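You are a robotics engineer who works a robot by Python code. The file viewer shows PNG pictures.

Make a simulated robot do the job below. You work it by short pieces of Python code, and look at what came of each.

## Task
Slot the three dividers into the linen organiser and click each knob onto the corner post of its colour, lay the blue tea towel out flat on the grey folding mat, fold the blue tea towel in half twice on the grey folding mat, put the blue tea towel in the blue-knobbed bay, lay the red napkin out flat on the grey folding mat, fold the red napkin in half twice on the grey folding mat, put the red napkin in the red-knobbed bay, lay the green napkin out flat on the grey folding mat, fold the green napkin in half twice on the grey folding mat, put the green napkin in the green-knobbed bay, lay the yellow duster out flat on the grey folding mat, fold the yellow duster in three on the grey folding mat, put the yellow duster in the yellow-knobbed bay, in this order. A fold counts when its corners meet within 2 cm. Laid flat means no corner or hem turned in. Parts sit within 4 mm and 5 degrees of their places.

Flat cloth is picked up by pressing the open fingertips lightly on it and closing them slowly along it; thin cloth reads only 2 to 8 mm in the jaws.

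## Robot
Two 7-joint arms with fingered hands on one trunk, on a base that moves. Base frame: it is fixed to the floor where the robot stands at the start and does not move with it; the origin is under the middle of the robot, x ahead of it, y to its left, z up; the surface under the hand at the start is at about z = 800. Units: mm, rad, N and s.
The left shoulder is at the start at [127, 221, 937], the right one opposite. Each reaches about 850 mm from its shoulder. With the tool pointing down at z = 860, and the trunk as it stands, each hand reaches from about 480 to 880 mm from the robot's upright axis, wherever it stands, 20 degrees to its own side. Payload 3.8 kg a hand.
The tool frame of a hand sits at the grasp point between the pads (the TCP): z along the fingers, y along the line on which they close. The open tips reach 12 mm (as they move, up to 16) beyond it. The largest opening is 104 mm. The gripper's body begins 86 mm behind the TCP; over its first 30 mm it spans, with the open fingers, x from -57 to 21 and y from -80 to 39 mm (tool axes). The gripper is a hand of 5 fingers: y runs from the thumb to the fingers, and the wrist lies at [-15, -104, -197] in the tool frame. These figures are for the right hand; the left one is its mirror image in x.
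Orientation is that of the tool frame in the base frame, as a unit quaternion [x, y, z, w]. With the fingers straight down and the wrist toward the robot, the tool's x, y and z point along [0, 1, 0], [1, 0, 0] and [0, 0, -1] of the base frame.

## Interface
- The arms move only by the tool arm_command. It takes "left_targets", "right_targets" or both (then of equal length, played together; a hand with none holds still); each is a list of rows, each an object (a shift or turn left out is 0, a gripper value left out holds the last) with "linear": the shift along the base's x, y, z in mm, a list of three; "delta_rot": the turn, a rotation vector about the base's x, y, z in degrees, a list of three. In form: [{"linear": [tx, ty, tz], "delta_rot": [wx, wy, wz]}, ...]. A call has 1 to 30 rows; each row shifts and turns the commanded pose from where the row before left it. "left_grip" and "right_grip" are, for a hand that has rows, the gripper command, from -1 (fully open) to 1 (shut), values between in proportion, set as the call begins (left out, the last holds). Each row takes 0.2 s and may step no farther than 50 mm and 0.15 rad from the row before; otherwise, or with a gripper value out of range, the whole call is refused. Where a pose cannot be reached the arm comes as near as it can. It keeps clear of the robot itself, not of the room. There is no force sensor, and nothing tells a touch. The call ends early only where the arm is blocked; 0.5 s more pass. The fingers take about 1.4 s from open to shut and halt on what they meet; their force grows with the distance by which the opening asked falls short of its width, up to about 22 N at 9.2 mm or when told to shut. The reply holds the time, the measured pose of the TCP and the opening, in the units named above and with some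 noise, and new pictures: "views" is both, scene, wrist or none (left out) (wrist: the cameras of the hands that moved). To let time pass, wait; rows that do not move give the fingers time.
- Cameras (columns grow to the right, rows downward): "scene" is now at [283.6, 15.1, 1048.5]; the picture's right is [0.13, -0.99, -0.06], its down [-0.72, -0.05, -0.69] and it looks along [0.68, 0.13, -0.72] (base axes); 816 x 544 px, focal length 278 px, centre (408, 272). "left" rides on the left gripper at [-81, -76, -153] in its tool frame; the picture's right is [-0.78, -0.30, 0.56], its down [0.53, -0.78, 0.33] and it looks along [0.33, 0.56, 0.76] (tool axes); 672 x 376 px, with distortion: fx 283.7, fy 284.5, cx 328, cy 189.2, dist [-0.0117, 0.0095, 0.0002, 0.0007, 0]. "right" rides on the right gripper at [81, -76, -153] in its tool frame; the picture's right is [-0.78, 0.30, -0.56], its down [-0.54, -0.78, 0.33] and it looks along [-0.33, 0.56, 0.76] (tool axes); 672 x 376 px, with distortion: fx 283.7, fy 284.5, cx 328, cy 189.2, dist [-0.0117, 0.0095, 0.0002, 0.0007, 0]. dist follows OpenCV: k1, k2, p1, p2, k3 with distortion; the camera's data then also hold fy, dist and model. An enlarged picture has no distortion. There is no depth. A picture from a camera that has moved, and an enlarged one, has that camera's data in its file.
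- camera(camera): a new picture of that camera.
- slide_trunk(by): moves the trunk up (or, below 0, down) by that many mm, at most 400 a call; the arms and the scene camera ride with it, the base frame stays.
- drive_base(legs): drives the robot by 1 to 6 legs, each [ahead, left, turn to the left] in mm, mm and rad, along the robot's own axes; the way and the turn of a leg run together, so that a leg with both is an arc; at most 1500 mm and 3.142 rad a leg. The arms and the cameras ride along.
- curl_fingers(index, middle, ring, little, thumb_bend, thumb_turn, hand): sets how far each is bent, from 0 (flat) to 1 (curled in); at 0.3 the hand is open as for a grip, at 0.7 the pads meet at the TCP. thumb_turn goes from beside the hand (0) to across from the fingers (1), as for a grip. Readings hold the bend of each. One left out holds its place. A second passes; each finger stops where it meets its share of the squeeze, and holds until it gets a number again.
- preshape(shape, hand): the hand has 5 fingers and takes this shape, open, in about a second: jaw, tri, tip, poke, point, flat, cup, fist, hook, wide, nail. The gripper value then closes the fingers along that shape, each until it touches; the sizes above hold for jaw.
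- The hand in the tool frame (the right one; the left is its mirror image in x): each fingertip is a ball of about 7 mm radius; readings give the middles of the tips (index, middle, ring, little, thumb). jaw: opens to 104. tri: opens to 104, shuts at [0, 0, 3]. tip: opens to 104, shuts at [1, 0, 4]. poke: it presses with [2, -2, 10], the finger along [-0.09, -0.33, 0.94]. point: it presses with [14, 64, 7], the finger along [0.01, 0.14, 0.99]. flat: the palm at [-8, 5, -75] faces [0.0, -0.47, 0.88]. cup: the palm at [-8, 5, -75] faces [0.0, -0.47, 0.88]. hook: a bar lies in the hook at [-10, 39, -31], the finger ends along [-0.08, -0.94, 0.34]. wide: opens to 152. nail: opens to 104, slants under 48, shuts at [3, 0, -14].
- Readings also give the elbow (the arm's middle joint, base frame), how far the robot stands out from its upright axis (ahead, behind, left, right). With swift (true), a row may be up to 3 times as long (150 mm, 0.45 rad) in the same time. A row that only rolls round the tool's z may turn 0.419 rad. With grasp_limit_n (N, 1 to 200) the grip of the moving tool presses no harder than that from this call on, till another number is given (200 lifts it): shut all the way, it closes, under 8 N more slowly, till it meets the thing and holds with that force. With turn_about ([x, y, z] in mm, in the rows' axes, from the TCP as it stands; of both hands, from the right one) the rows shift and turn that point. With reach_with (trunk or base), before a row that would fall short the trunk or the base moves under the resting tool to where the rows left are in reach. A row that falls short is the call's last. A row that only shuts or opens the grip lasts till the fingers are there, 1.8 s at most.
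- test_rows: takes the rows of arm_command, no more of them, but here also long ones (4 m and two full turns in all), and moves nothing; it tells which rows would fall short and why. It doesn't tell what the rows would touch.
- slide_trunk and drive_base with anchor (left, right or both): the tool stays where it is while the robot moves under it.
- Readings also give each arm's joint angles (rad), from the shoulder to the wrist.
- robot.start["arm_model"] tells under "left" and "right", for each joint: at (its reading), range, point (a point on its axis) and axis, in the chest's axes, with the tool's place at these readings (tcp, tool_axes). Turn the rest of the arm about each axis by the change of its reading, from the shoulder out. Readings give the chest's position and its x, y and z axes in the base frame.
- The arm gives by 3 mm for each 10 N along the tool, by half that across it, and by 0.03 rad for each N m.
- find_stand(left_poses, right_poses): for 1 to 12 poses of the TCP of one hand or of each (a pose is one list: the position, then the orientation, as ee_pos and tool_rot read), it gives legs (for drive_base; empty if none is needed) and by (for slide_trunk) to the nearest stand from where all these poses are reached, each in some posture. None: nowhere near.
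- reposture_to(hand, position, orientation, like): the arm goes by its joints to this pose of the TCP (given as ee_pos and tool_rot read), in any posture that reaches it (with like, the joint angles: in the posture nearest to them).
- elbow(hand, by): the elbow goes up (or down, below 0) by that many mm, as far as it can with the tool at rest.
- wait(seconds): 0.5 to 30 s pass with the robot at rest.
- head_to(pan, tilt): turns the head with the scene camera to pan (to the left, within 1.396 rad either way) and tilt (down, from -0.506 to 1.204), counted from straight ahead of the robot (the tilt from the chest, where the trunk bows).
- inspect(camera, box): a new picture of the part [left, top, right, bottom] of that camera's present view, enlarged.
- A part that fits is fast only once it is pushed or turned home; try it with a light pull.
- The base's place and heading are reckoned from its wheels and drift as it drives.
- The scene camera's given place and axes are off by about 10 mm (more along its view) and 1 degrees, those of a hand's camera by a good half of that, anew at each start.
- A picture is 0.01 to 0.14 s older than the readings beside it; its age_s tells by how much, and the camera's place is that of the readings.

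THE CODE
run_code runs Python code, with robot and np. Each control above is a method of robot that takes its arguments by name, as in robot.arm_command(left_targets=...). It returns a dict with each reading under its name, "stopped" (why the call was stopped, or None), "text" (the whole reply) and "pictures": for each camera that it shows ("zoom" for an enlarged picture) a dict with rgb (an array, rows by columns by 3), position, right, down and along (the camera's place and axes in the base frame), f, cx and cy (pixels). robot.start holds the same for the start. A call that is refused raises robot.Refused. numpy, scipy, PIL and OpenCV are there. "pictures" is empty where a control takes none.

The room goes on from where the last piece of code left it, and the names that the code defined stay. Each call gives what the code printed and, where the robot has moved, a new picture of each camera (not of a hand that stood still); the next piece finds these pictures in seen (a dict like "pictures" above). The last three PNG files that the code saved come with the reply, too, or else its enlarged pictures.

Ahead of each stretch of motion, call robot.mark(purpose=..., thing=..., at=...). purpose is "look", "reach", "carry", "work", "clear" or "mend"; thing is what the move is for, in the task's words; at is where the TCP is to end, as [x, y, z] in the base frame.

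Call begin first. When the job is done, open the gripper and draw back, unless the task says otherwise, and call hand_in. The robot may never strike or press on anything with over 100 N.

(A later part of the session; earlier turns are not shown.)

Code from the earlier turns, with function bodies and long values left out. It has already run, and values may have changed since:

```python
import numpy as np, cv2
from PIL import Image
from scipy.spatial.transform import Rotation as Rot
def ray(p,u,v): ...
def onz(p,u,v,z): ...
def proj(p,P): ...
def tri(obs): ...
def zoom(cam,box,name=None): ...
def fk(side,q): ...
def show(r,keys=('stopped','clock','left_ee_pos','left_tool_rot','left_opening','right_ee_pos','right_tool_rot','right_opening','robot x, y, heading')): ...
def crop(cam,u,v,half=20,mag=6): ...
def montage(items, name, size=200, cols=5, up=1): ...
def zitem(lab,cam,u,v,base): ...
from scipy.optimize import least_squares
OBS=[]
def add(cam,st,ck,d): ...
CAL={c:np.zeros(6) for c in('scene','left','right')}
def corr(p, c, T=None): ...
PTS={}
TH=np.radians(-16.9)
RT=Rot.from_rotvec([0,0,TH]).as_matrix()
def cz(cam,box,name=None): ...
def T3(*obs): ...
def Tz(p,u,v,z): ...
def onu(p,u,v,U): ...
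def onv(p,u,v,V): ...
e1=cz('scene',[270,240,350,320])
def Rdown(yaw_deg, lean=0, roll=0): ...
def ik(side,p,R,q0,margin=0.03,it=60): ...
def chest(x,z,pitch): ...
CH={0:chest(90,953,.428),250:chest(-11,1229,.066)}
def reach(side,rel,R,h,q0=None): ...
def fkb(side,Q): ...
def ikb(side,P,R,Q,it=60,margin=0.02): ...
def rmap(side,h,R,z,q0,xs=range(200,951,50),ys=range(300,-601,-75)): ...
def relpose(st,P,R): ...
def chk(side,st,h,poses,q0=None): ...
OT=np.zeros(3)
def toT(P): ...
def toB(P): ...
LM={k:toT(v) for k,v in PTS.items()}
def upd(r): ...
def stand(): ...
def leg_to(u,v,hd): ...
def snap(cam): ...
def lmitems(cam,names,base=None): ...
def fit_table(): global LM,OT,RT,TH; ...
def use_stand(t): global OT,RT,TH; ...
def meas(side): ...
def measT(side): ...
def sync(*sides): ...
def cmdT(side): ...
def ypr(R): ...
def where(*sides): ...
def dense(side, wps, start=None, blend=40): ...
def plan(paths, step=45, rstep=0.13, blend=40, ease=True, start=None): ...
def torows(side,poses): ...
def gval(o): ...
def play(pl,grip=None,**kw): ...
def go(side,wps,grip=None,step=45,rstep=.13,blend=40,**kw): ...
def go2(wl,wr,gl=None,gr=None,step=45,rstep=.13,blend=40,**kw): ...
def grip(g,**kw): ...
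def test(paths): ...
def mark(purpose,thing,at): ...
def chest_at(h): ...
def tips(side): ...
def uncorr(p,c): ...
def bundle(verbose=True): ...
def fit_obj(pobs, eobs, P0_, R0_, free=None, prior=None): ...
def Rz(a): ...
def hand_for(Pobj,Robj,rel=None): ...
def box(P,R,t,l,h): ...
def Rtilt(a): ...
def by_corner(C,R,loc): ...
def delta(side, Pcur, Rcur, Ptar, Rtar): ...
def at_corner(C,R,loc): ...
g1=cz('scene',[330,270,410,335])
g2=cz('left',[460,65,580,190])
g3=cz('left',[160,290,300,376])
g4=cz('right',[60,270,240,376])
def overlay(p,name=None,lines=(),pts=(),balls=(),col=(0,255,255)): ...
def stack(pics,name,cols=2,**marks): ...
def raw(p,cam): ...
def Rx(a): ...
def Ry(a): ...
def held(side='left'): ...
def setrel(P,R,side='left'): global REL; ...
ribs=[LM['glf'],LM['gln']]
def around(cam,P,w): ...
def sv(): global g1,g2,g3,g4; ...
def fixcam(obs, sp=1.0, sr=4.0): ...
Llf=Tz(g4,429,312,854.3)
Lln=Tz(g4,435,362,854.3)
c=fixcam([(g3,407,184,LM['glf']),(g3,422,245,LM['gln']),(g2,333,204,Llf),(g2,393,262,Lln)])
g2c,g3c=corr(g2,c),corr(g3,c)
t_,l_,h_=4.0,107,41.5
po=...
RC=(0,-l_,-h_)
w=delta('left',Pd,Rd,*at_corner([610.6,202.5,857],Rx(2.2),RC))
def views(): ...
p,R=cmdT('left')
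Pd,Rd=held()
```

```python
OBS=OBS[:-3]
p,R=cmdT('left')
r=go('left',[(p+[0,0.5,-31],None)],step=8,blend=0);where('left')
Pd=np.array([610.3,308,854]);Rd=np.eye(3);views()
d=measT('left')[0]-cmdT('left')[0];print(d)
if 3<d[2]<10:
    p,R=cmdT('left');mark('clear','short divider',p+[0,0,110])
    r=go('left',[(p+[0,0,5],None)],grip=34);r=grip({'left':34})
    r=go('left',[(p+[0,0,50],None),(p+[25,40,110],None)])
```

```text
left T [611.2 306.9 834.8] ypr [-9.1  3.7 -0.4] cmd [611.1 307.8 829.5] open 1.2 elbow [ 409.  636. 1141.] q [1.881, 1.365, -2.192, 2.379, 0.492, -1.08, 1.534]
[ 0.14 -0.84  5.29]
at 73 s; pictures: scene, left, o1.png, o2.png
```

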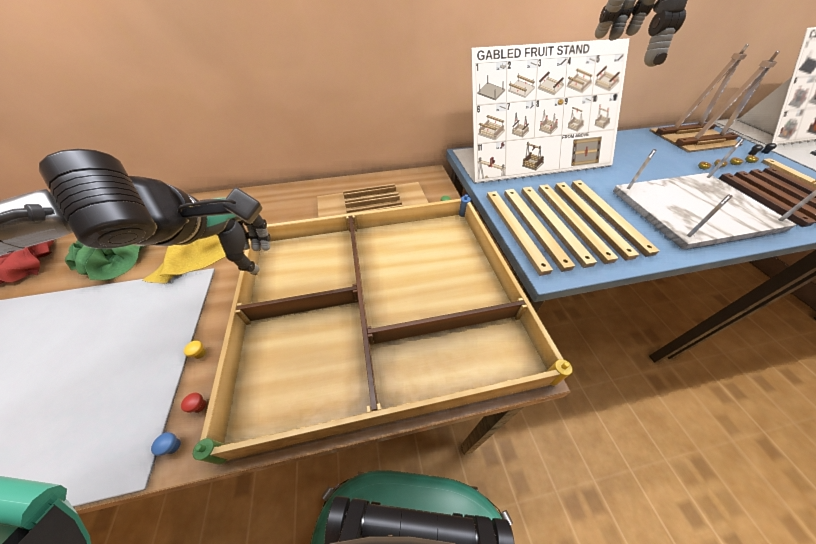

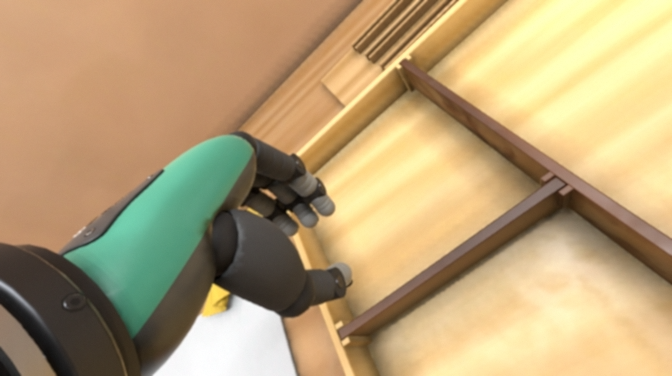

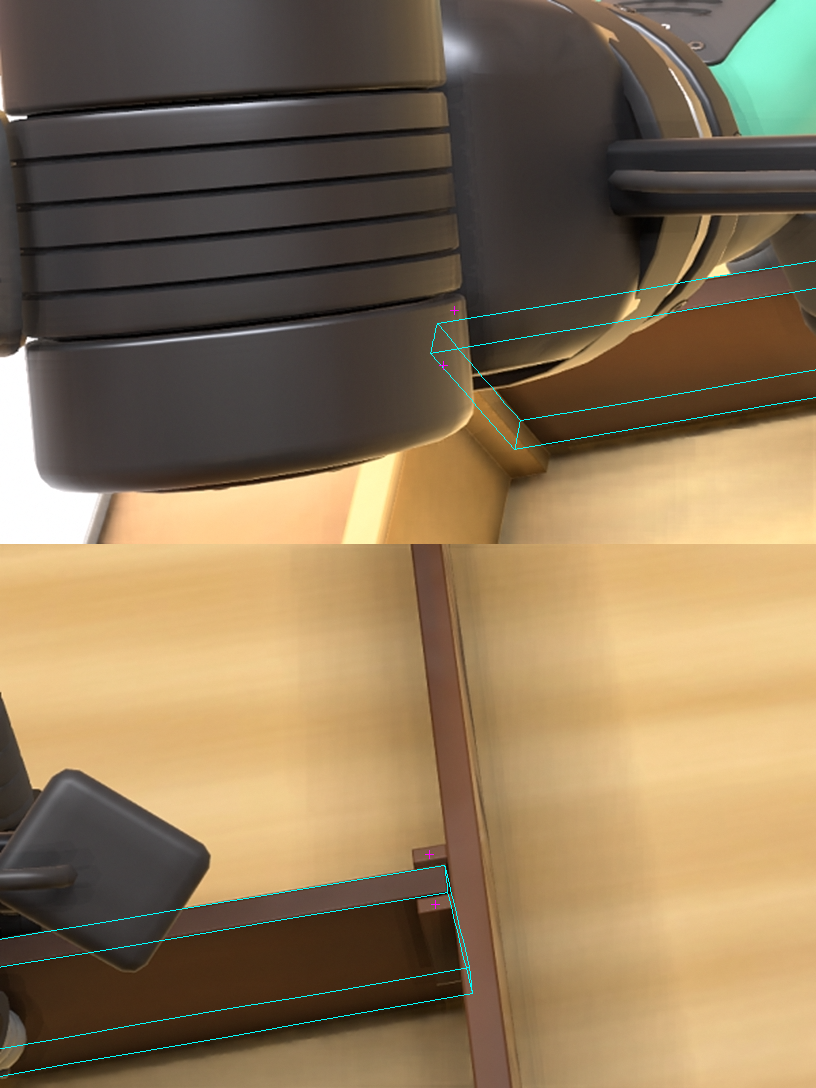

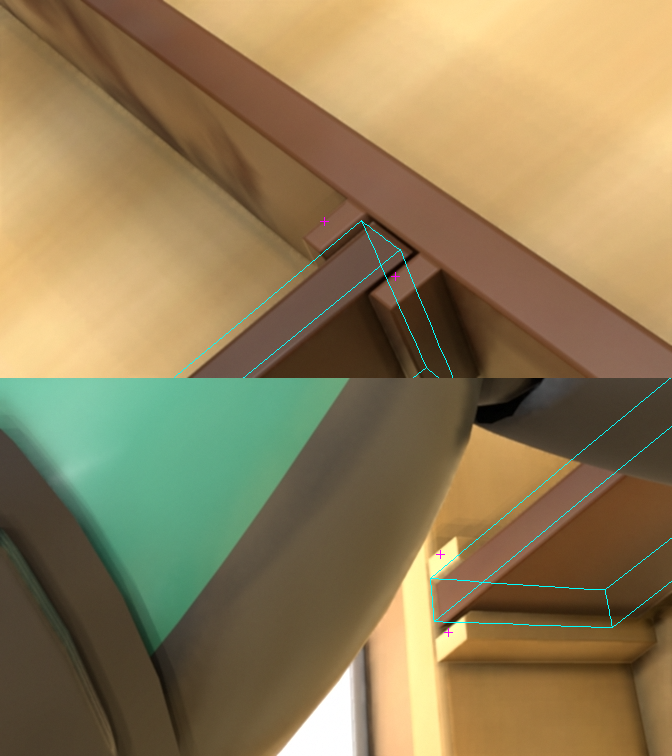

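```python
print({k:LM[k] for k in('mnr','mfr','mnl','mfl')})
KN=dict(blue=[418,492],red=[468,469],yellow=[561,491],green=[880,-60])
ks={k:around('scene',v+[818],60) for k,v in KN.items()}
stack([ks['blue'],ks['red']],'o1.png',2);stack([ks['yellow'],around('scene',list(LM['y']),60)],'o2.png',2)
kr=around('right',[870,-70,830],90);overlay(kr,'o3.png');
```

```text
{'mnr': array([370.66, 511.04, 805.78]), 'mfr': array([769.2 , 511.77, 805.79]), 'mnl': array([ 371.97, 1382.24,  805.79]), 'mfl': array([ 771.1 , 1381.45,  805.79])}
at 73 s; pictures: o1.png, o2.png, o3.png
```

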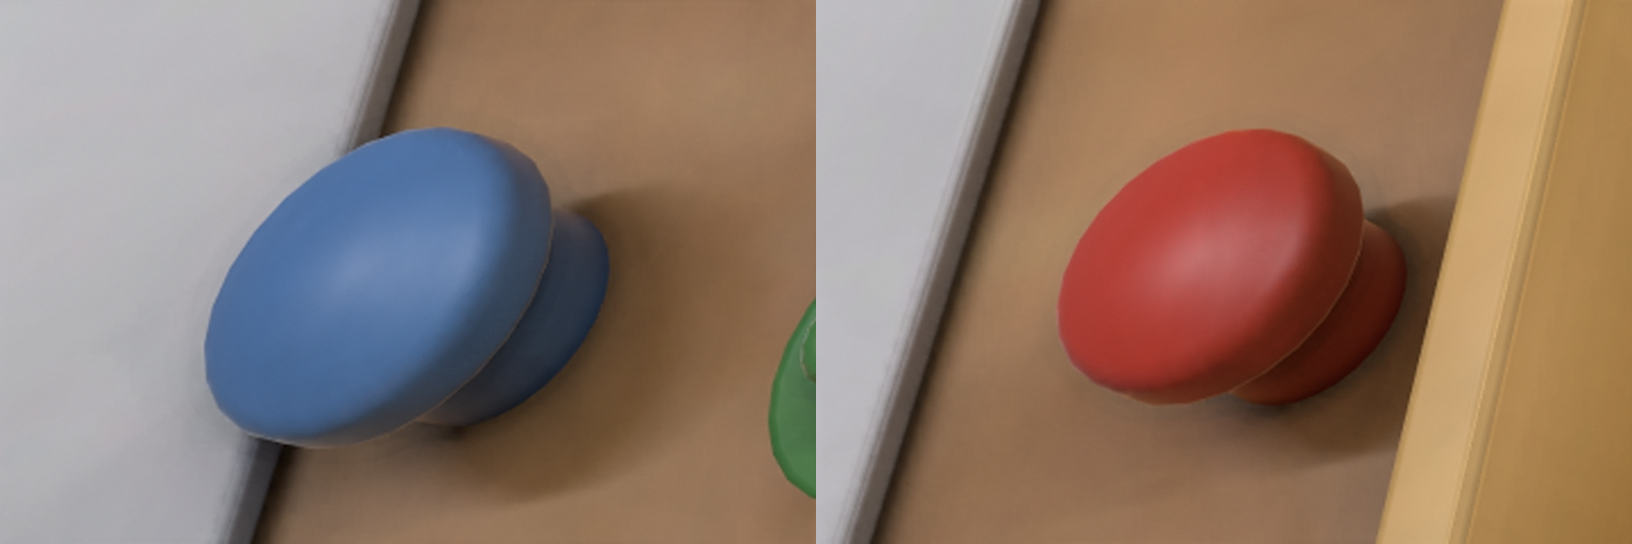

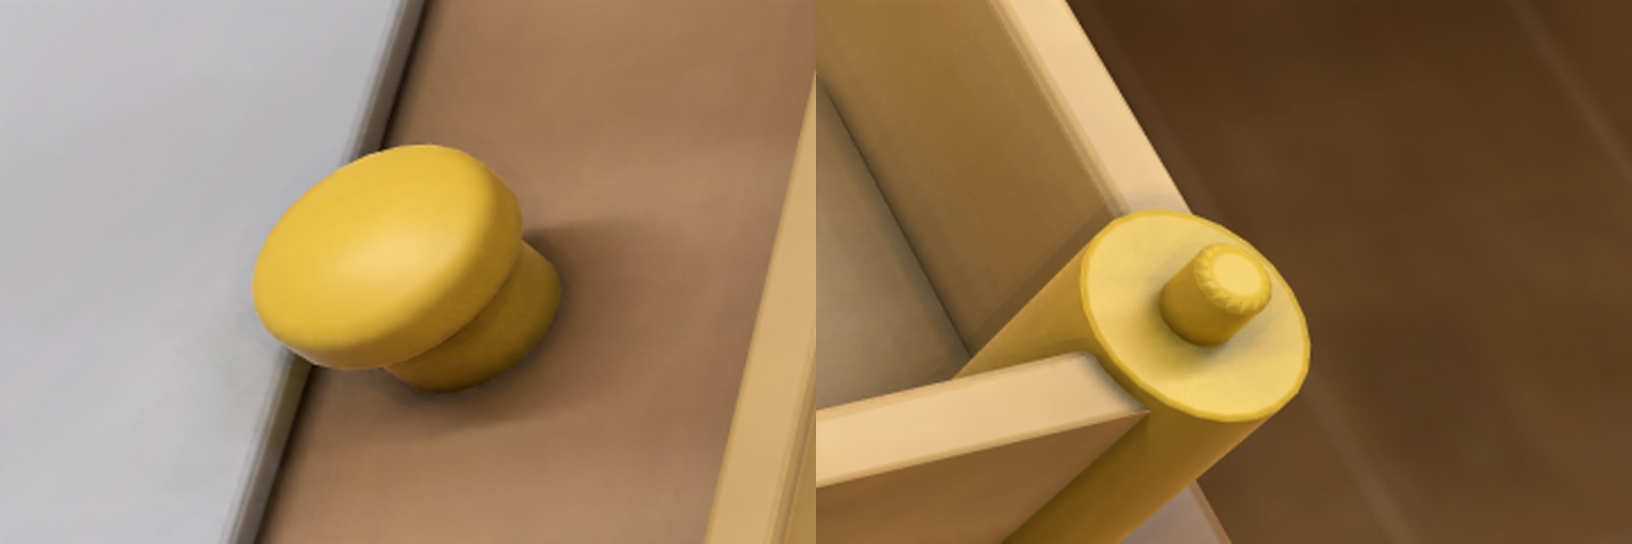

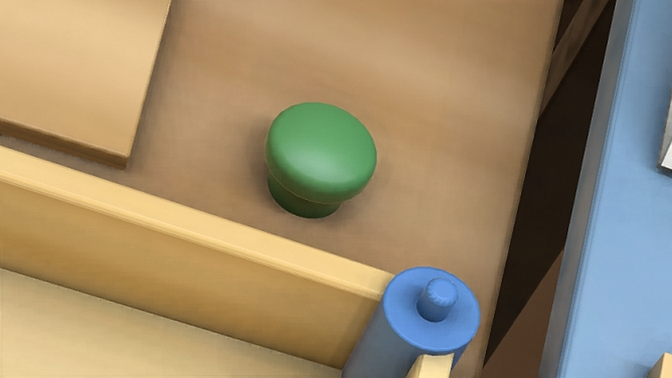

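```python
def cmask(rgb,col):
    h=cv2.cvtColor(rgb,cv2.COLOR_RGB2HSV).astype(int);H,S,V=h[...,0],h[...,1],h[...,2]
    if col=='blue': m=(H>98)&(H<120)&(S>85)&(V>25)
    if col=='green': m=(H>42)&(H<75)&(S>70)&(V>20)
    if col=='red': m=((H<6)|(H>172))&(S>110)&(V>35)
    if col=='yellow': m=(H>=19)&(H<32)&(S>165)&(V>50)
    return m.astype(np.uint8)
def blob(p,col,P=None,uv=None,op=3):
    m=cv2.morphologyEx(cmask(p['rgb'],col),cv2.MORPH_OPEN,np.ones((op,op),np.uint8));m=cv2.morphologyEx(m,cv2.MORPH_CLOSE,np.ones((5,5),np.uint8))
    cs,_=cv2.findContours(m,cv2.RETR_EXTERNAL,cv2.CHAIN_APPROX_NONE);cs=[c for c in cs if cv2.contourArea(c)>100]
    u,v=uv if uv is not None else proj(p,toB(P))[0]
    return max(cs,key=lambda c:cv2.pointPolygonTest(c,(float(u),float(v)),True))[:,0].astype(float)
def rays(p,uv):
    D=np.array([ray(p,u,v)[1] for u,v in uv]);return toT(p['position']),D@RT
def prof(s):
    r1,h1,r2,r3,h2,h3=s
    z=np.concatenate([np.linspace(0,h1,12),np.linspace(h1,h2,10),h2+(h3-h2)*np.sin(np.linspace(0,np.pi/2,14))])
    r=np.concatenate([np.full(12,r1),np.linspace(r2,r3,10),r3*np.cos(np.linspace(0,np.pi/2,14))]);return z,r
def sil(o,D,P,R,s):
    z,r=prof(s);o=R.T@(o-P);D=D@R;t=(z[None]-o[2])/D[:,2:3]
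    return (np.hypot(o[0]+t*D[:,0:1],o[1]+t*D[:,1:2])-r).min(1)
views_=[(ks['blue'],'blue'),(ks['red'],'red'),(ks['yellow'],'yellow'),(kr,'green'),(corr(raw(e1,'scene'),CAL['scene']),None)]
RY=[]
for p,c in views_[:4]:
    ct=blob(p,c,KN[c]+[822])[::6];RY.append(rays(p,ct))
def f(x):
    out=[sil(*RY[i],np.array([x[6+2*i],x[7+2*i],802.]),np.eye(3),x[:6]) for i in range(4)];return np.concatenate(out)
so=least_squares(f,np.concatenate([[9,14,13,14,22,26],np.ravel([KN[c] for p,c in views_[:4]])]),loss='soft_l1',f_scale=.3)
KS=so.x[:6];print(KS,so.x[6:].reshape(4,2),np.median(np.abs(so.fun)))
for i,(p,c) in enumerate(views_[:4]): KN[c]=list(so.x[6+2*i:8+2*i])
def kl(P,R=np.eye(3)):
    t=np.linspace(0,2*np.pi,25);return [[np.array(P)+R@[r*np.cos(a),r*np.sin(a),z] for a in t] for z,r in((0,KS[0]),(KS[1],KS[2]),(KS[4],KS[3]))]
ims=[overlay(p,None,kl(KN[c]+[802])) for p,c in views_[:4]];im=Image.new('RGB',(1632,1088))
for i,a in enumerate(ims): im.paste(a,((i%2)*816,(i//2)*544))
im.resize((816,544)).save('o1.png')
py=around('scene',list(LM['y']),60);print('post top',[Tz(py,380,315,z) for z in(857,858,859)],LM['y'],np.linalg.norm(Tz(py,320,214,858)-Tz(py,440,416,858)))
```

```text
[ 3.6  21.05 10.05 13.37 27.65 35.17] [[415.6  488.03]
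 [465.8  465.63]
 [558.33 486.9 ]
 [881.59 -62.78]] 0.17846239210812254
post top [array([390.4 , -94.17, 857.  ]), array([390.13, -93.54, 858.  ]), array([389.86, -92.91, 859.  ])] [390.22 -93.81 867.68] 23.425113256370842
at 73 s; pictures: o1.png
```

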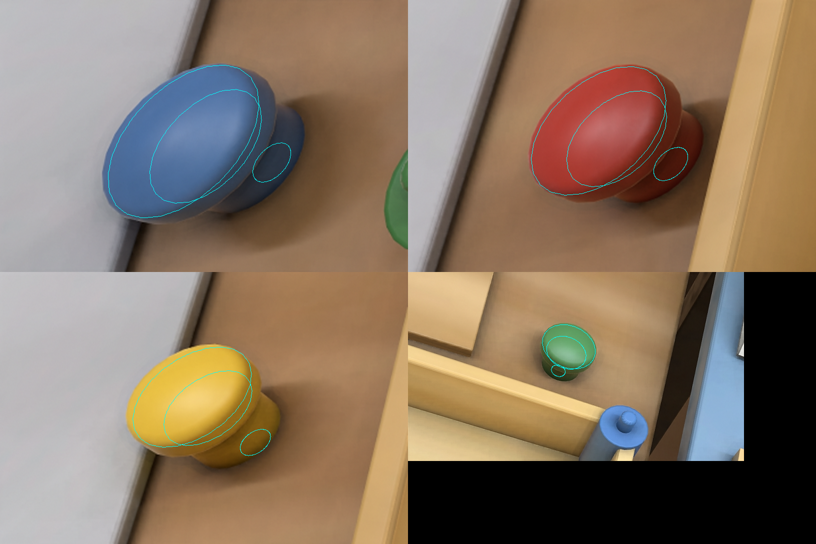

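```python
im=Image.new('RGB',(1632,1088))
for i,(p,c) in enumerate(views_[:4]):
    a=p['rgb'].copy();ct=blob(p,c,KN[c]+[822]).astype(int);a[ct[:,1],ct[:,0]]=255;im.paste(Image.fromarray(a),((i%2)*816,(i//2)*544))
im.crop((0,60,1500,1000)).save('o1.png')
```

```text
at 73 s; pictures: o1.png
```

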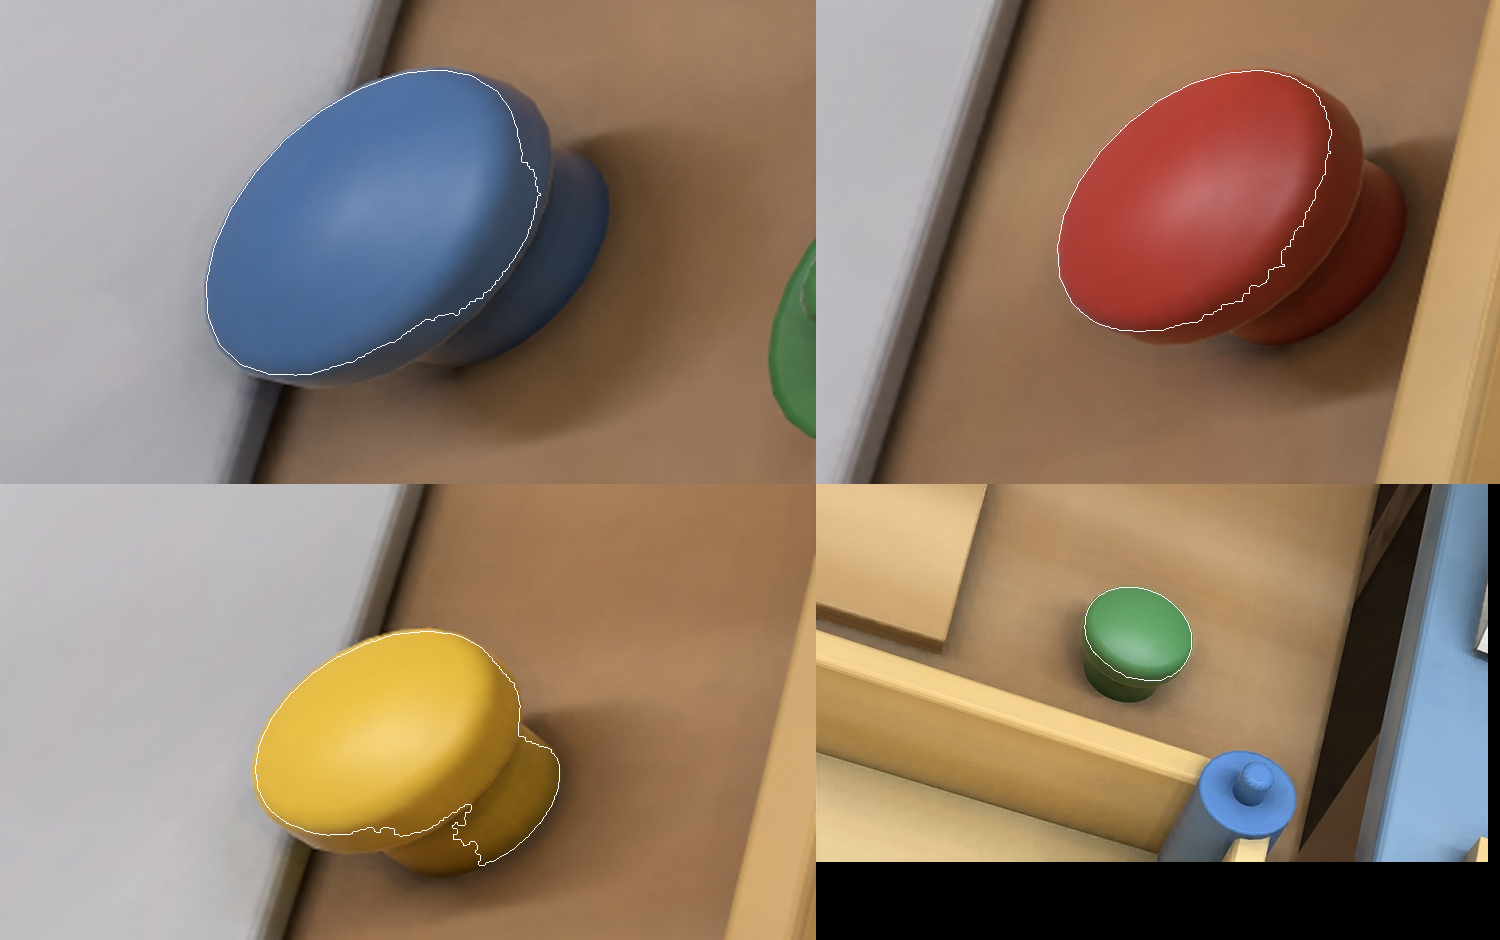

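```python
ol=dict(blue=[(205,350),(218,413),(260,440),(320,447),(385,432),(460,425),(520,400),(575,348),(609,270),(598,228),(552,205),(536,163),(490,137),(440,127),(380,137),(300,185),(235,260)],
red=[(243,315),(258,362),(300,391),(350,404),(410,392),(465,405),(520,384),(570,330),(591,275),(580,238),(547,205),(530,168),(490,140),(440,129),(370,145),(300,190),(258,255)],
yellow=[(254,285),(268,330),(300,358),(345,369),(400,378),(445,391),(500,375),(545,335),(561,290),(548,260),(522,220),(505,182),(465,152),(425,144),(360,160),(300,200),(265,245)],
green=[(266,150),(280,115),(320,102),(360,118),(377,157),(365,188),(335,210),(310,217),(280,207),(267,183)])
RY=[rays(p,ol[c]) for p,c in views_[:4]]
ZT=802.5
def f(x):
    return np.concatenate([sil(*RY[i],np.array([x[6+2*i],x[7+2*i],ZT]),np.eye(3),x[:6]) for i in range(4)])
so=least_squares(f,np.concatenate([[9,14,13,14,22,26],np.ravel([KN[c] for p,c in views_[:4]])]),loss='soft_l1',f_scale=.3)
KS=so.x[:6];print(KS,so.x[6:].reshape(4,2),np.median(np.abs(so.fun)),np.abs(so.fun).max())
for i,(p,c) in enumerate(views_[:4]): KN[c]=list(so.x[6+2*i:8+2*i])
ims=[overlay(p,None,kl(KN[c]+[ZT])) for p,c in views_[:4]];im=Image.new('RGB',(1632,1088))
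for i,a in enumerate(ims): im.paste(a,((i%2)*816,(i//2)*544))
im.resize((816,544)).save('o1.png')
CH[175]=chest(11,1154,.143)
QN={'left':np.array([1.9,1.0,-1.6,1.9,1.1,-1.5,1.0]),'right':np.array([1.9,.8,-1.4,1.7,-1.7,1.6,-2.2])}
yaws=list(range(-120,121,20))
def yawok(side,st,h,P):
    e,Q,el=chk(side,st,h,[(P,Rdown(y)) for y in yaws],QN[side]);return ''.join('#' if a<1 else '.' for a in e)
print(yaws)
for st in((30,300,0),(60,260,0),(140,260,0),(150,240,0)):
  for h in(125,175):
    print(st,h)
    for sd in('left','right'):
        print('  ',sd,' '.join(n+':'+yawok(sd,st,h,P) for n,P in [(c[0].upper()+'k',KN[c]+[822]) for c in KN]+[(c+'p',LM[c]+[0,0,12]) for c in 'grby']))
```

```text
[ 9.97  3.82  9.32 14.24 18.95 30.29] [[417.32 492.32]
 [468.25 469.12]
 [561.97 491.56]
 [885.7  -63.33]] 0.10589906630423407 0.6892265011504044
[-120, -100, -80, -60, -40, -20, 0, 20, 40, 60, 80, 100, 120]
(30, 300, 0) 125
   left Bk:#####...###.. Rk:###########.. Yk:############# Gk:............. gp:####....####. rp:............. bp:............. yp:.............
   right Bk:.....######.# Rk:....######..# Yk:.....#####... Gk:............. gp:###########.# rp:............. bp:............. yp:###...#.##...
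(30, 300, 0) 175
   left Bk:###########.. Rk:############. Yk:############# Gk:............. gp:####....##... rp:............. bp:............. yp:.............
   right Bk:.....######.# Rk:....######... Yk:.....#####... Gk:............. gp:###########.# rp:............. bp:............. yp:#######.###..
(60, 260, 0) 125
   left Bk:####......#.. Rk:######..###.. Yk:############. Gk:............. gp:###.......##. rp:.....###..... bp:............. yp:.............
   right Bk:......#####.. Rk:.....######.# Yk:......####... Gk:............. gp:....#######.# rp:............. bp:....##....... yp:##...........
(60, 260, 0) 175
   left Bk:######..###.. Rk:############. Yk:############# Gk:............. gp:###......#... rp:......#...... bp:............. yp:.............
   right Bk:......#####.. Rk:.....#####... Yk:......####... Gk:............. gp:....#######.# rp:............. bp:............. yp:###....####..
(140, 260, 0) 125
   left Bk:##........... Rk:###.......#.. Yk:############. Gk:............. gp:............. rp:..#########.. bp:............. yp:.............
   right Bk:......#####.. Rk:.....######.# Yk:......####... Gk:...####...... gp:.....#######. rp:............. bp:..#####...... yp:.............
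(140, 260, 0) 175
   left Bk:###.......... Rk:####.....##.. Yk:############. Gk:............. gp:#............ rp:...#######... bp:............. yp:.............
   right Bk:......#####.. Rk:.....######.# Yk:......####... Gk:....##....... gp:.....######## rp:............. bp:..#####...... yp:........###..
(150, 240, 0) 125
   left Bk:##........... Rk:###.......... Yk:#######.####. Gk:............. gp:............. rp:..#########.. bp:............. yp:.##..........
   right Bk:.......####.. Rk:......#####.. Yk:......#####.. Gk:...####...... gp:......######. rp:............. bp:.######...... yp:.............
(150, 240, 0) 175
   left Bk:####......... Rk:####......#.. Yk:############. Gk:............. gp:#............ rp:...########.. bp:............. yp:.##..........
   right Bk:.......####.. Rk:......#####.. Yk:......####... Gk:....###...... gp:......######. rp:............. bp:..#####...... yp:.........#...
at 73 s; pictures: o1.png
```

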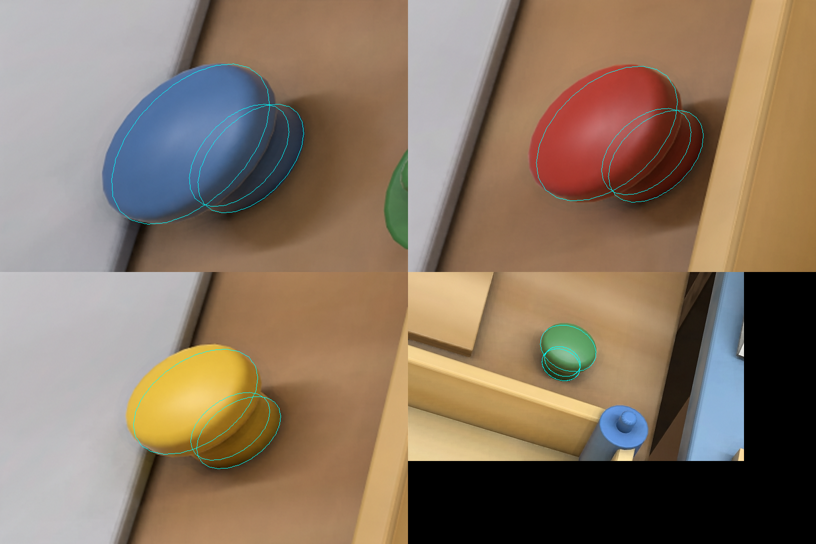

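```python
def f(x):
    s_=[x[0],x[1],x[2],x[2],x[3],x[4]]
    return np.concatenate([sil(*RY[i],np.array([x[5+2*i],x[6+2*i],ZT]),np.eye(3),s_) for i in range(4)])
so=least_squares(f,np.concatenate([[10,16,14,22,27],np.ravel([KN[c] for p,c in views_[:4]])]),loss='soft_l1',f_scale=.3);x=so.x
KS=np.array([x[0],x[1],x[2],x[2],x[3],x[4]]);print(KS,x[5:].reshape(4,2),np.median(np.abs(so.fun)))
for i,(p,c) in enumerate(views_[:4]): KN[c]=list(x[5+2*i:7+2*i])
mark('reach','yellow knob',KN['yellow']+[826])
r=upd(robot.drive_base(legs=[leg_to(30,300,0)]));print(stand())
r=upd(robot.preshape(shape='tri',hand='right'));print(r['right_fingertips'],r['right_bend'])
sync()
ckS=montage(lmitems('scene',['g','r','b','y','mnr','mfr']),'m_s.png',size=170,cols=6,up=1)
```

```text
[ 9.96 16.64 13.83 13.83 21.6  27.89] [[417.34 492.28]
 [468.2  469.08]
 [562.02 491.6 ]
 [885.64 -63.35]] 0.06964356789591442
[ 24.43 301.38   0.06]
[[9.0, 58.4, 2.6], [-8.3, 59.3, 3.6], [-26.2, -7.0, -50.0], [-36.6, -10.2, -54.8], [0.6, -58.5, 1.9]] [0.31, 0.3, 0.92, 0.92, 0.3, 0.97]
at 76 s; pictures: scene, right, left, m_s.png
```

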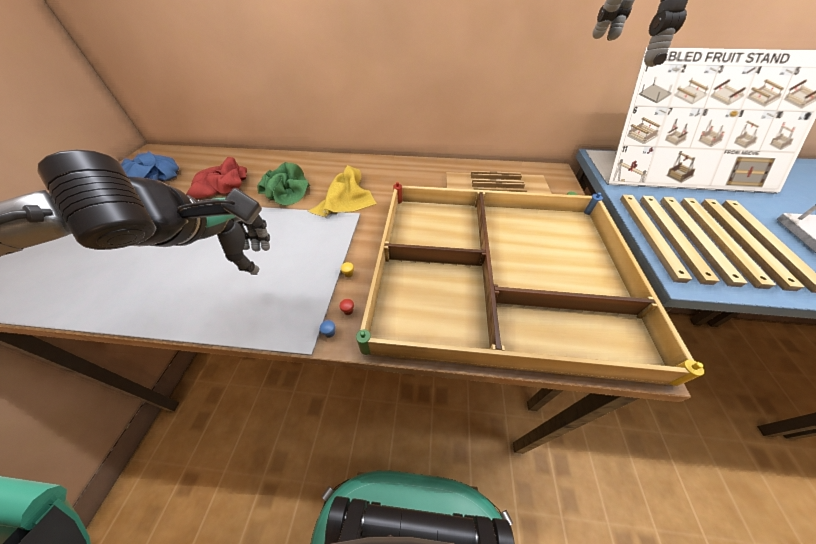

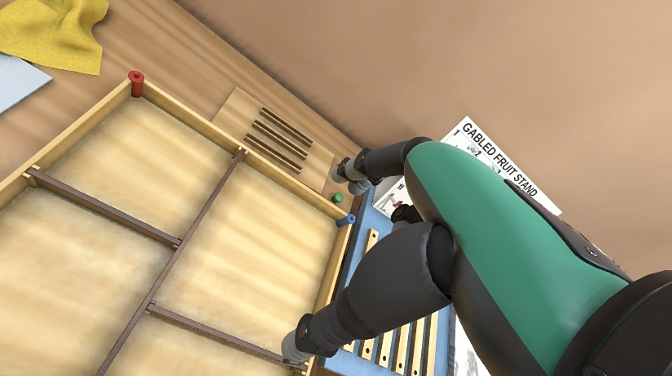

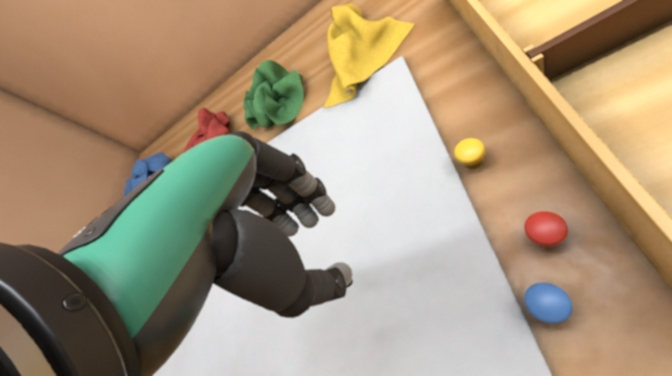

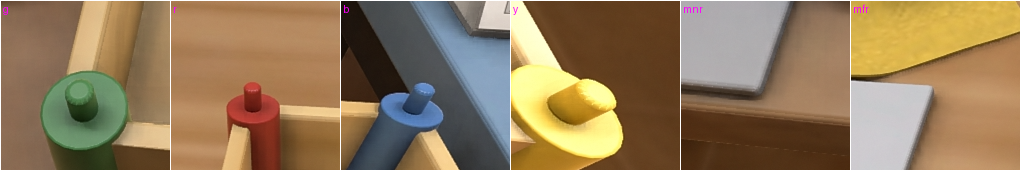

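```python
def register(obs):
    # obs: list of (rawpic,u,v,P_table,cam)
    global RT,OT,TH
    def fr(x):
        R=Rot.from_rotvec([0,0,TH+x[2]/1000]).as_matrix();c=np.array([600,300,0.]);return R,toB(c)+[x[0],x[1],0]-R@c
    def f(x):
        R,O=fr(x);out=[]
        for p,u,v,P,cam in obs:
            q=corr(p,CAL[cam]);X=R@np.array(P)+O;out+=list((proj(q,X)[0]-[u,v])/q['f']*((X-q['position'])@q['along']))
        return np.array(out)
    so=least_squares(f,np.zeros(3));R,O=fr(so.x);RT,OT,TH=R,O,TH+so.x[2]/1000
    print('shift',so.x,'res',so.fun.round(1),'stand',stand())
def regck(ck,d,cam='scene'): register([ck(*xy)+(LM[k],cam) for k,xy in d.items()])
regck(ckS,dict(g=(79,92),r=(252,87),b=(425,89),y=(598,94),mnr=(760,91),mfr=(933,86)))
mark('reach','red knob',KN['red']+[825])
r=upd(robot.preshape(shape='tri',hand='left'));sync()
RK=Rdown(15)
t=test({'left':[(KN['red']+[900],RK),(KN['red']+[825],RK)]})
r=go('left',[([KN['red'][0],KN['red'][1]+15,910],RK),(KN['red']+[868],RK)],grip=48,blend=30);where('left');print(r['left_fingertips'])
g1=around('scene',KN['red']+[840],160);g2=around('left',KN['red']+[840],260)
stack([g1,g2],'o1.png',2,lines=kl(KN['red']+[ZT]),balls=[(t,7) for t in tips('left')])
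```

```text
shift [-1.74  1.41 -0.72] res [ 0.1 -0.1  0.3  0.   0.1 -0.2 -0.4  0.  -0.1 -0.1 -0.1  0.8] stand [ 26.62 300.06   0.1 ]
every row is in reach
left T [466.5 469.3 868.9] ypr [15.2 -0.3  0.3] cmd [468.2 469.1 868. ] open 48.4 elbow [ 259.  755. 1162.] q [1.899, 1.002, -2.026, 2.33, 0.773, -1.36, 1.758]
[[-9.6, 32.1, 3.9], [8.2, 30.7, 3.5], [24.4, -6.8, -54.7], [36.0, -7.4, -62.2], [0.1, -32.3, 2.8]]
at 79 s; pictures: scene, left, o1.png
```

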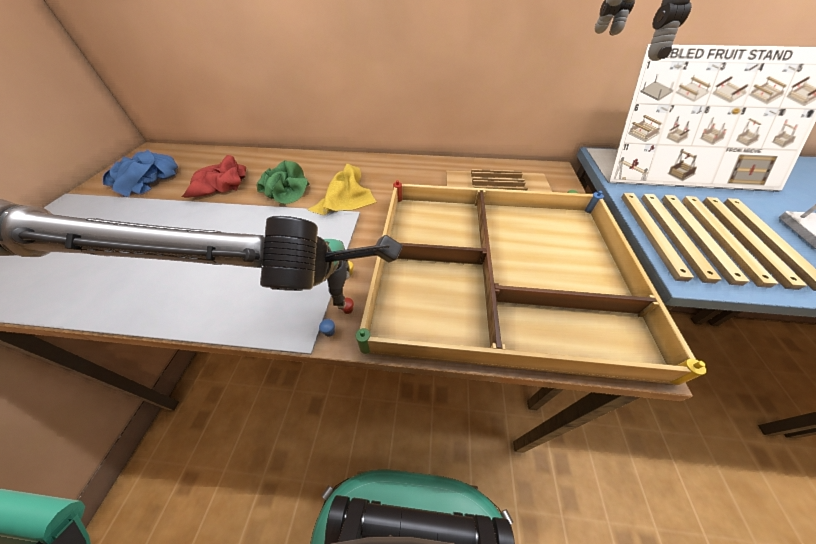

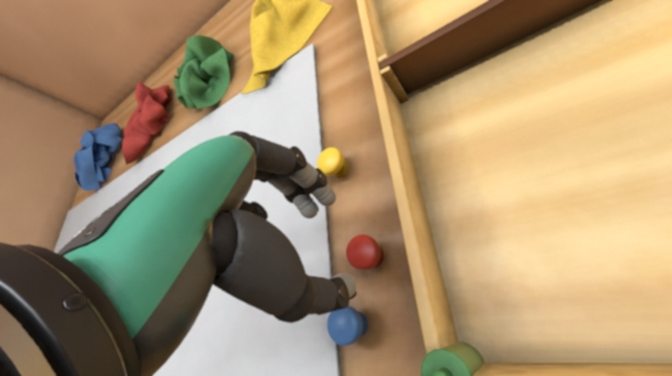

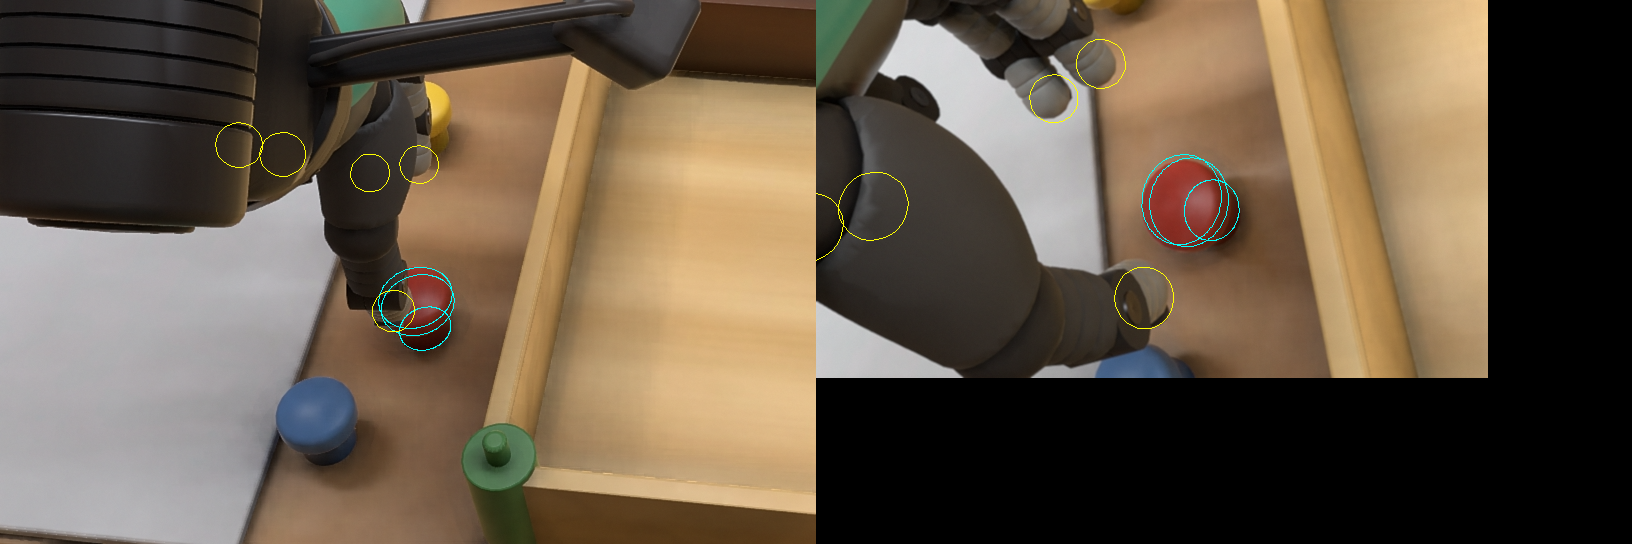

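```python
k=np.array(KN['red']+[825.])
r=go('left',[(k+[0.5,0,0],RK)],step=16);where('left')
r=grip({'left':0});print(r['left_opening'],r['left_fingertips'])
mark('carry','red knob',[560,700,960])
a=plan({'left':[(k+[0.5,0,20],None)]},step=10)['left']
b=plan({'left':[(k+[0,10,80],None),([560,700,960],Rdown(0))]},start={'left':a[-1]})['left']
r=play({'left':a+b});where('left');print(r['left_fingertips'])
g1=around('scene',measT('left')[0],100);g2=around('left',measT('left')[0],130)
stack([g1,g2],'o1.png',2)
```

```text
left T [469.3 469.6 823.8] ypr [15.2 -0.3  0.3] cmd [468.7 469.1 825. ] open 48.6 elbow [ 267.  746. 1145.] q [1.792, 0.96, -2.063, 2.274, 0.651, -1.318, 1.817]
18.0 [[-9.3, 13.8, 4.3], [9.8, 16.2, 3.9], [25.3, -7.0, -57.7], [36.5, -7.9, -63.5], [-0.5, -19.0, 3.3]]
left T [560.3 700.4 960.1] ypr [-0.1  0.   0.3] cmd [560. 700. 960.] open 15.2 elbow [ 139.  809. 1156.] q [2.012, 1.463, -1.85, 1.85, 1.326, -0.986, 0.466]
[[-10.2, 14.0, 3.9], [8.8, 14.7, 3.1], [25.9, -3.8, -66.1], [37.6, -5.5, -71.0], [-0.5, -18.9, 3.9]]
at 85 s; pictures: scene, left, o1.png
```

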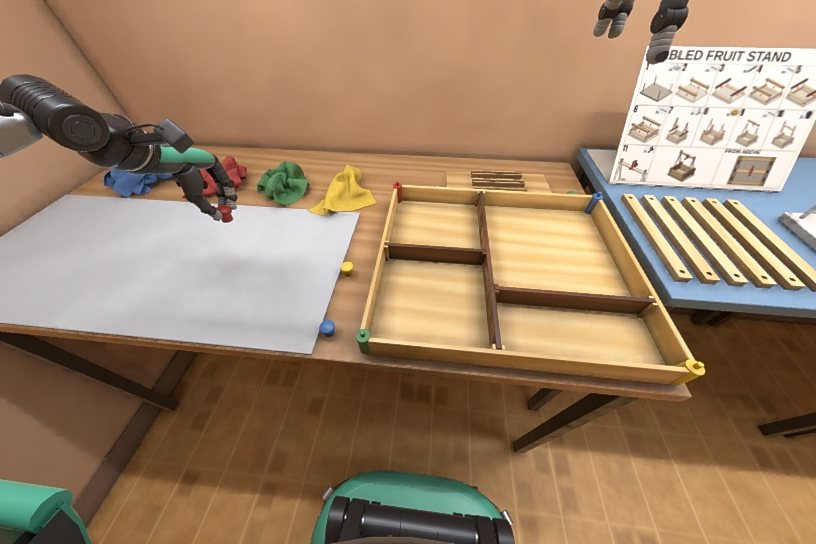

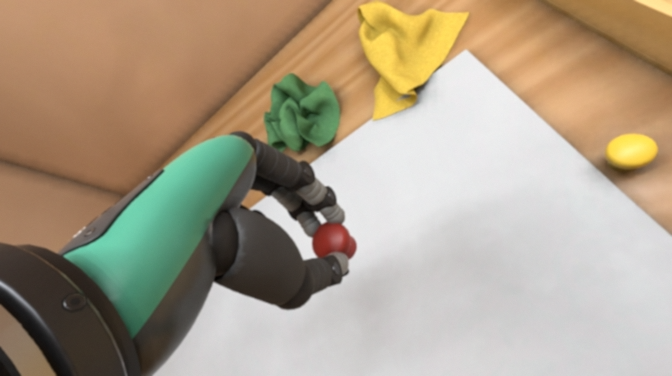

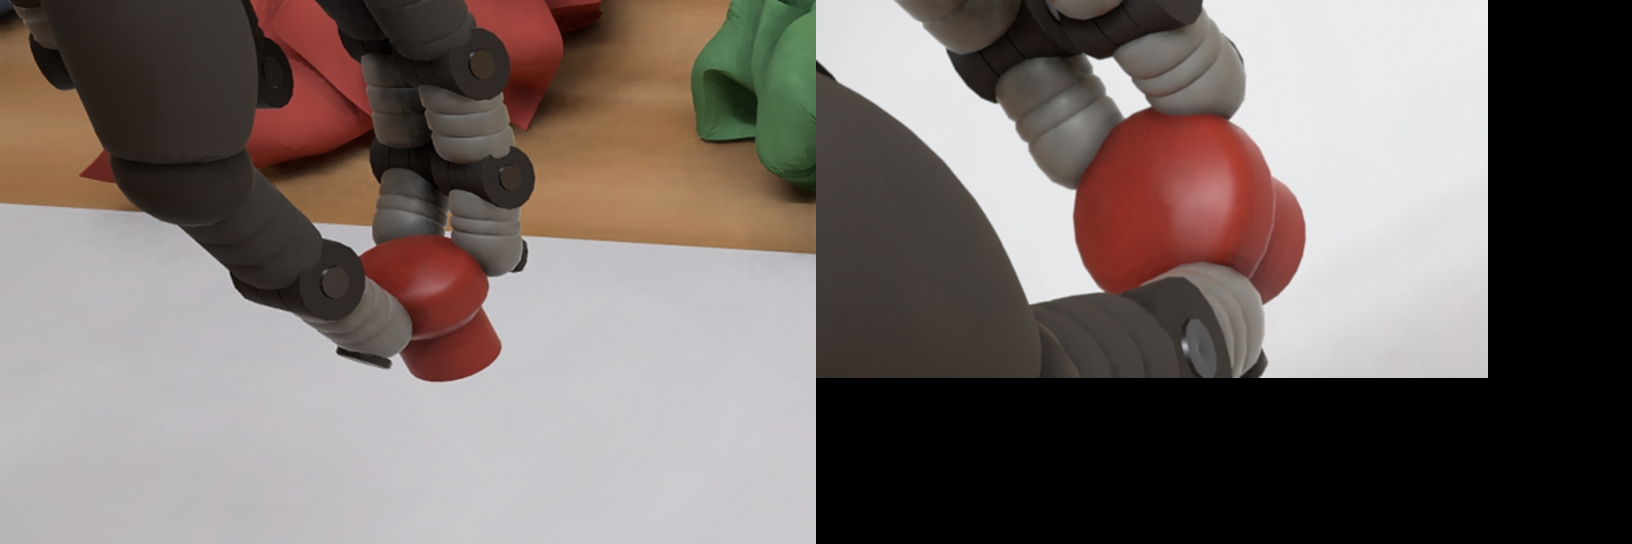

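```python
def ok(t): return not any('short' in k for k in t)
k=np.array(KN['yellow']+[825.]);RK=Rdown(30);yp=LM['y']
t=test({'right':[(k+[0,-40,110],RK),(k,RK),(k+[0,0,90],RK),([470,200,930],Rdown(0)),(yp+[0,0,50],Rdown(-50)),(yp+[0,0,5],None)]})
if ok(t):
    mark('reach','yellow knob',k)
    r=go('right',[(k+[0,-50,130],RK),(k+[0,0,40],RK)],grip=48,blend=50);where('right');print(r['right_fingertips'])
    g1=around('scene',k+[0,0,15],160);g2=around('right',k+[0,0,15],260)
    stack([g1,g2],'o1.png',2,lines=kl(KN['yellow']+[ZT]),balls=[(t,7) for t in tips('right')])
```

```text
right hand would fall short: row 5 (row 5: joint 4 at its end (1 is at the shoulder); short by 142.0 mm and 0.401 rad; another posture of the arm reaches the last pose; with reach_with the robot looks for a place from which the rows are in reach)
at 85 s; pictures: scene
```

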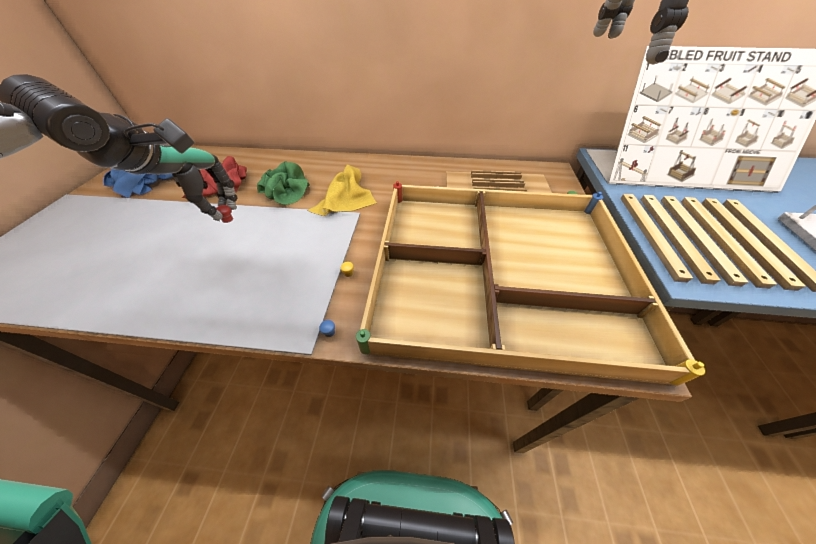

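```python
for yw in(0,-30,-60,-90,-110):
    print(yw);t=test({'right':[(k+[0,-40,110],RK),(k,RK),(k+[0,0,90],RK),([570,150,930],Rdown(yw/3)),([520,-70,925],Rdown(yw*.8)),(yp+[0,0,50],Rdown(yw)),(yp+[0,0,5],None)]})
    e,Q,el=chk('right',stand(),175,[(yp+[0,0,50],Rdown(yw)),(yp+[0,0,5],Rdown(yw))],QN['right']);print(e,Q[0],Q[1])
```

```text
0
every row is in reach
[0. 0.] [ 1.61  2.05 -1.62  2.4  -1.92  0.85 -2.66] [ 1.52  2.   -1.7   2.36 -2.08  0.72 -2.57]
-30
every row is in reach
[0.39 0.  ] [ 1.64  1.93 -1.64  2.49 -2.27  1.2  -1.9 ] [ 1.54  1.89 -1.73  2.46 -2.44  1.11 -1.79]
-60
every row is in reach
[0. 0.] [ 1.67  1.7  -1.66  2.46 -2.3   1.64 -1.33] [ 1.58  1.67 -1.74  2.42 -2.41  1.55 -1.25]
-90
every row is in reach
[0. 0.] [ 1.7   1.49 -1.68  2.31 -2.1   1.95 -0.82] [ 1.62  1.46 -1.74  2.28 -2.19  1.86 -0.76]
-110
every row is in reach
[0. 0.] [ 2.19  1.34 -2.18  2.17 -1.84  1.98 -0.46] [ 1.67  1.36 -1.77  2.14 -1.98  1.96 -0.45]
at 85 s; pictures: scene
```

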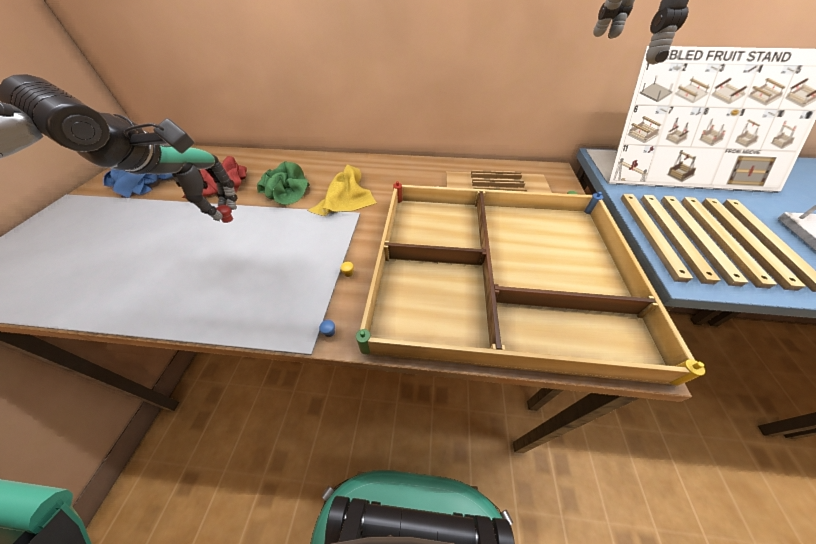

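```python
mark('reach','yellow knob',k)
r=go('right',[(k+[0,-50,130],RK),(k+[0,0,40],RK)],grip=48,blend=50);where('right');print(r['right_fingertips'])
g1=around('scene',k+[0,0,15],160);g2=around('right',k+[0,0,15],260)
stack([g1,g2],'o1.png',2,lines=kl(KN['yellow']+[ZT]),balls=[(t,7) for t in tips('right')])
```

```text
right T [561.6 490.9 865.3] ypr [30.2 -0.1  0.2] cmd [562.  491.6 865. ] open 47.1 elbow [ 366.  117. 1082.] q [1.492, -0.024, -1.548, 1.276, -2.285, 1.094, -2.232]
[[9.1, 30.7, 4.2], [-8.9, 31.1, 3.5], [-25.0, -7.5, -54.9], [-36.0, -7.9, -60.9], [0.2, -31.8, 3.5]]
at 88 s; pictures: scene, right, o1.png
```

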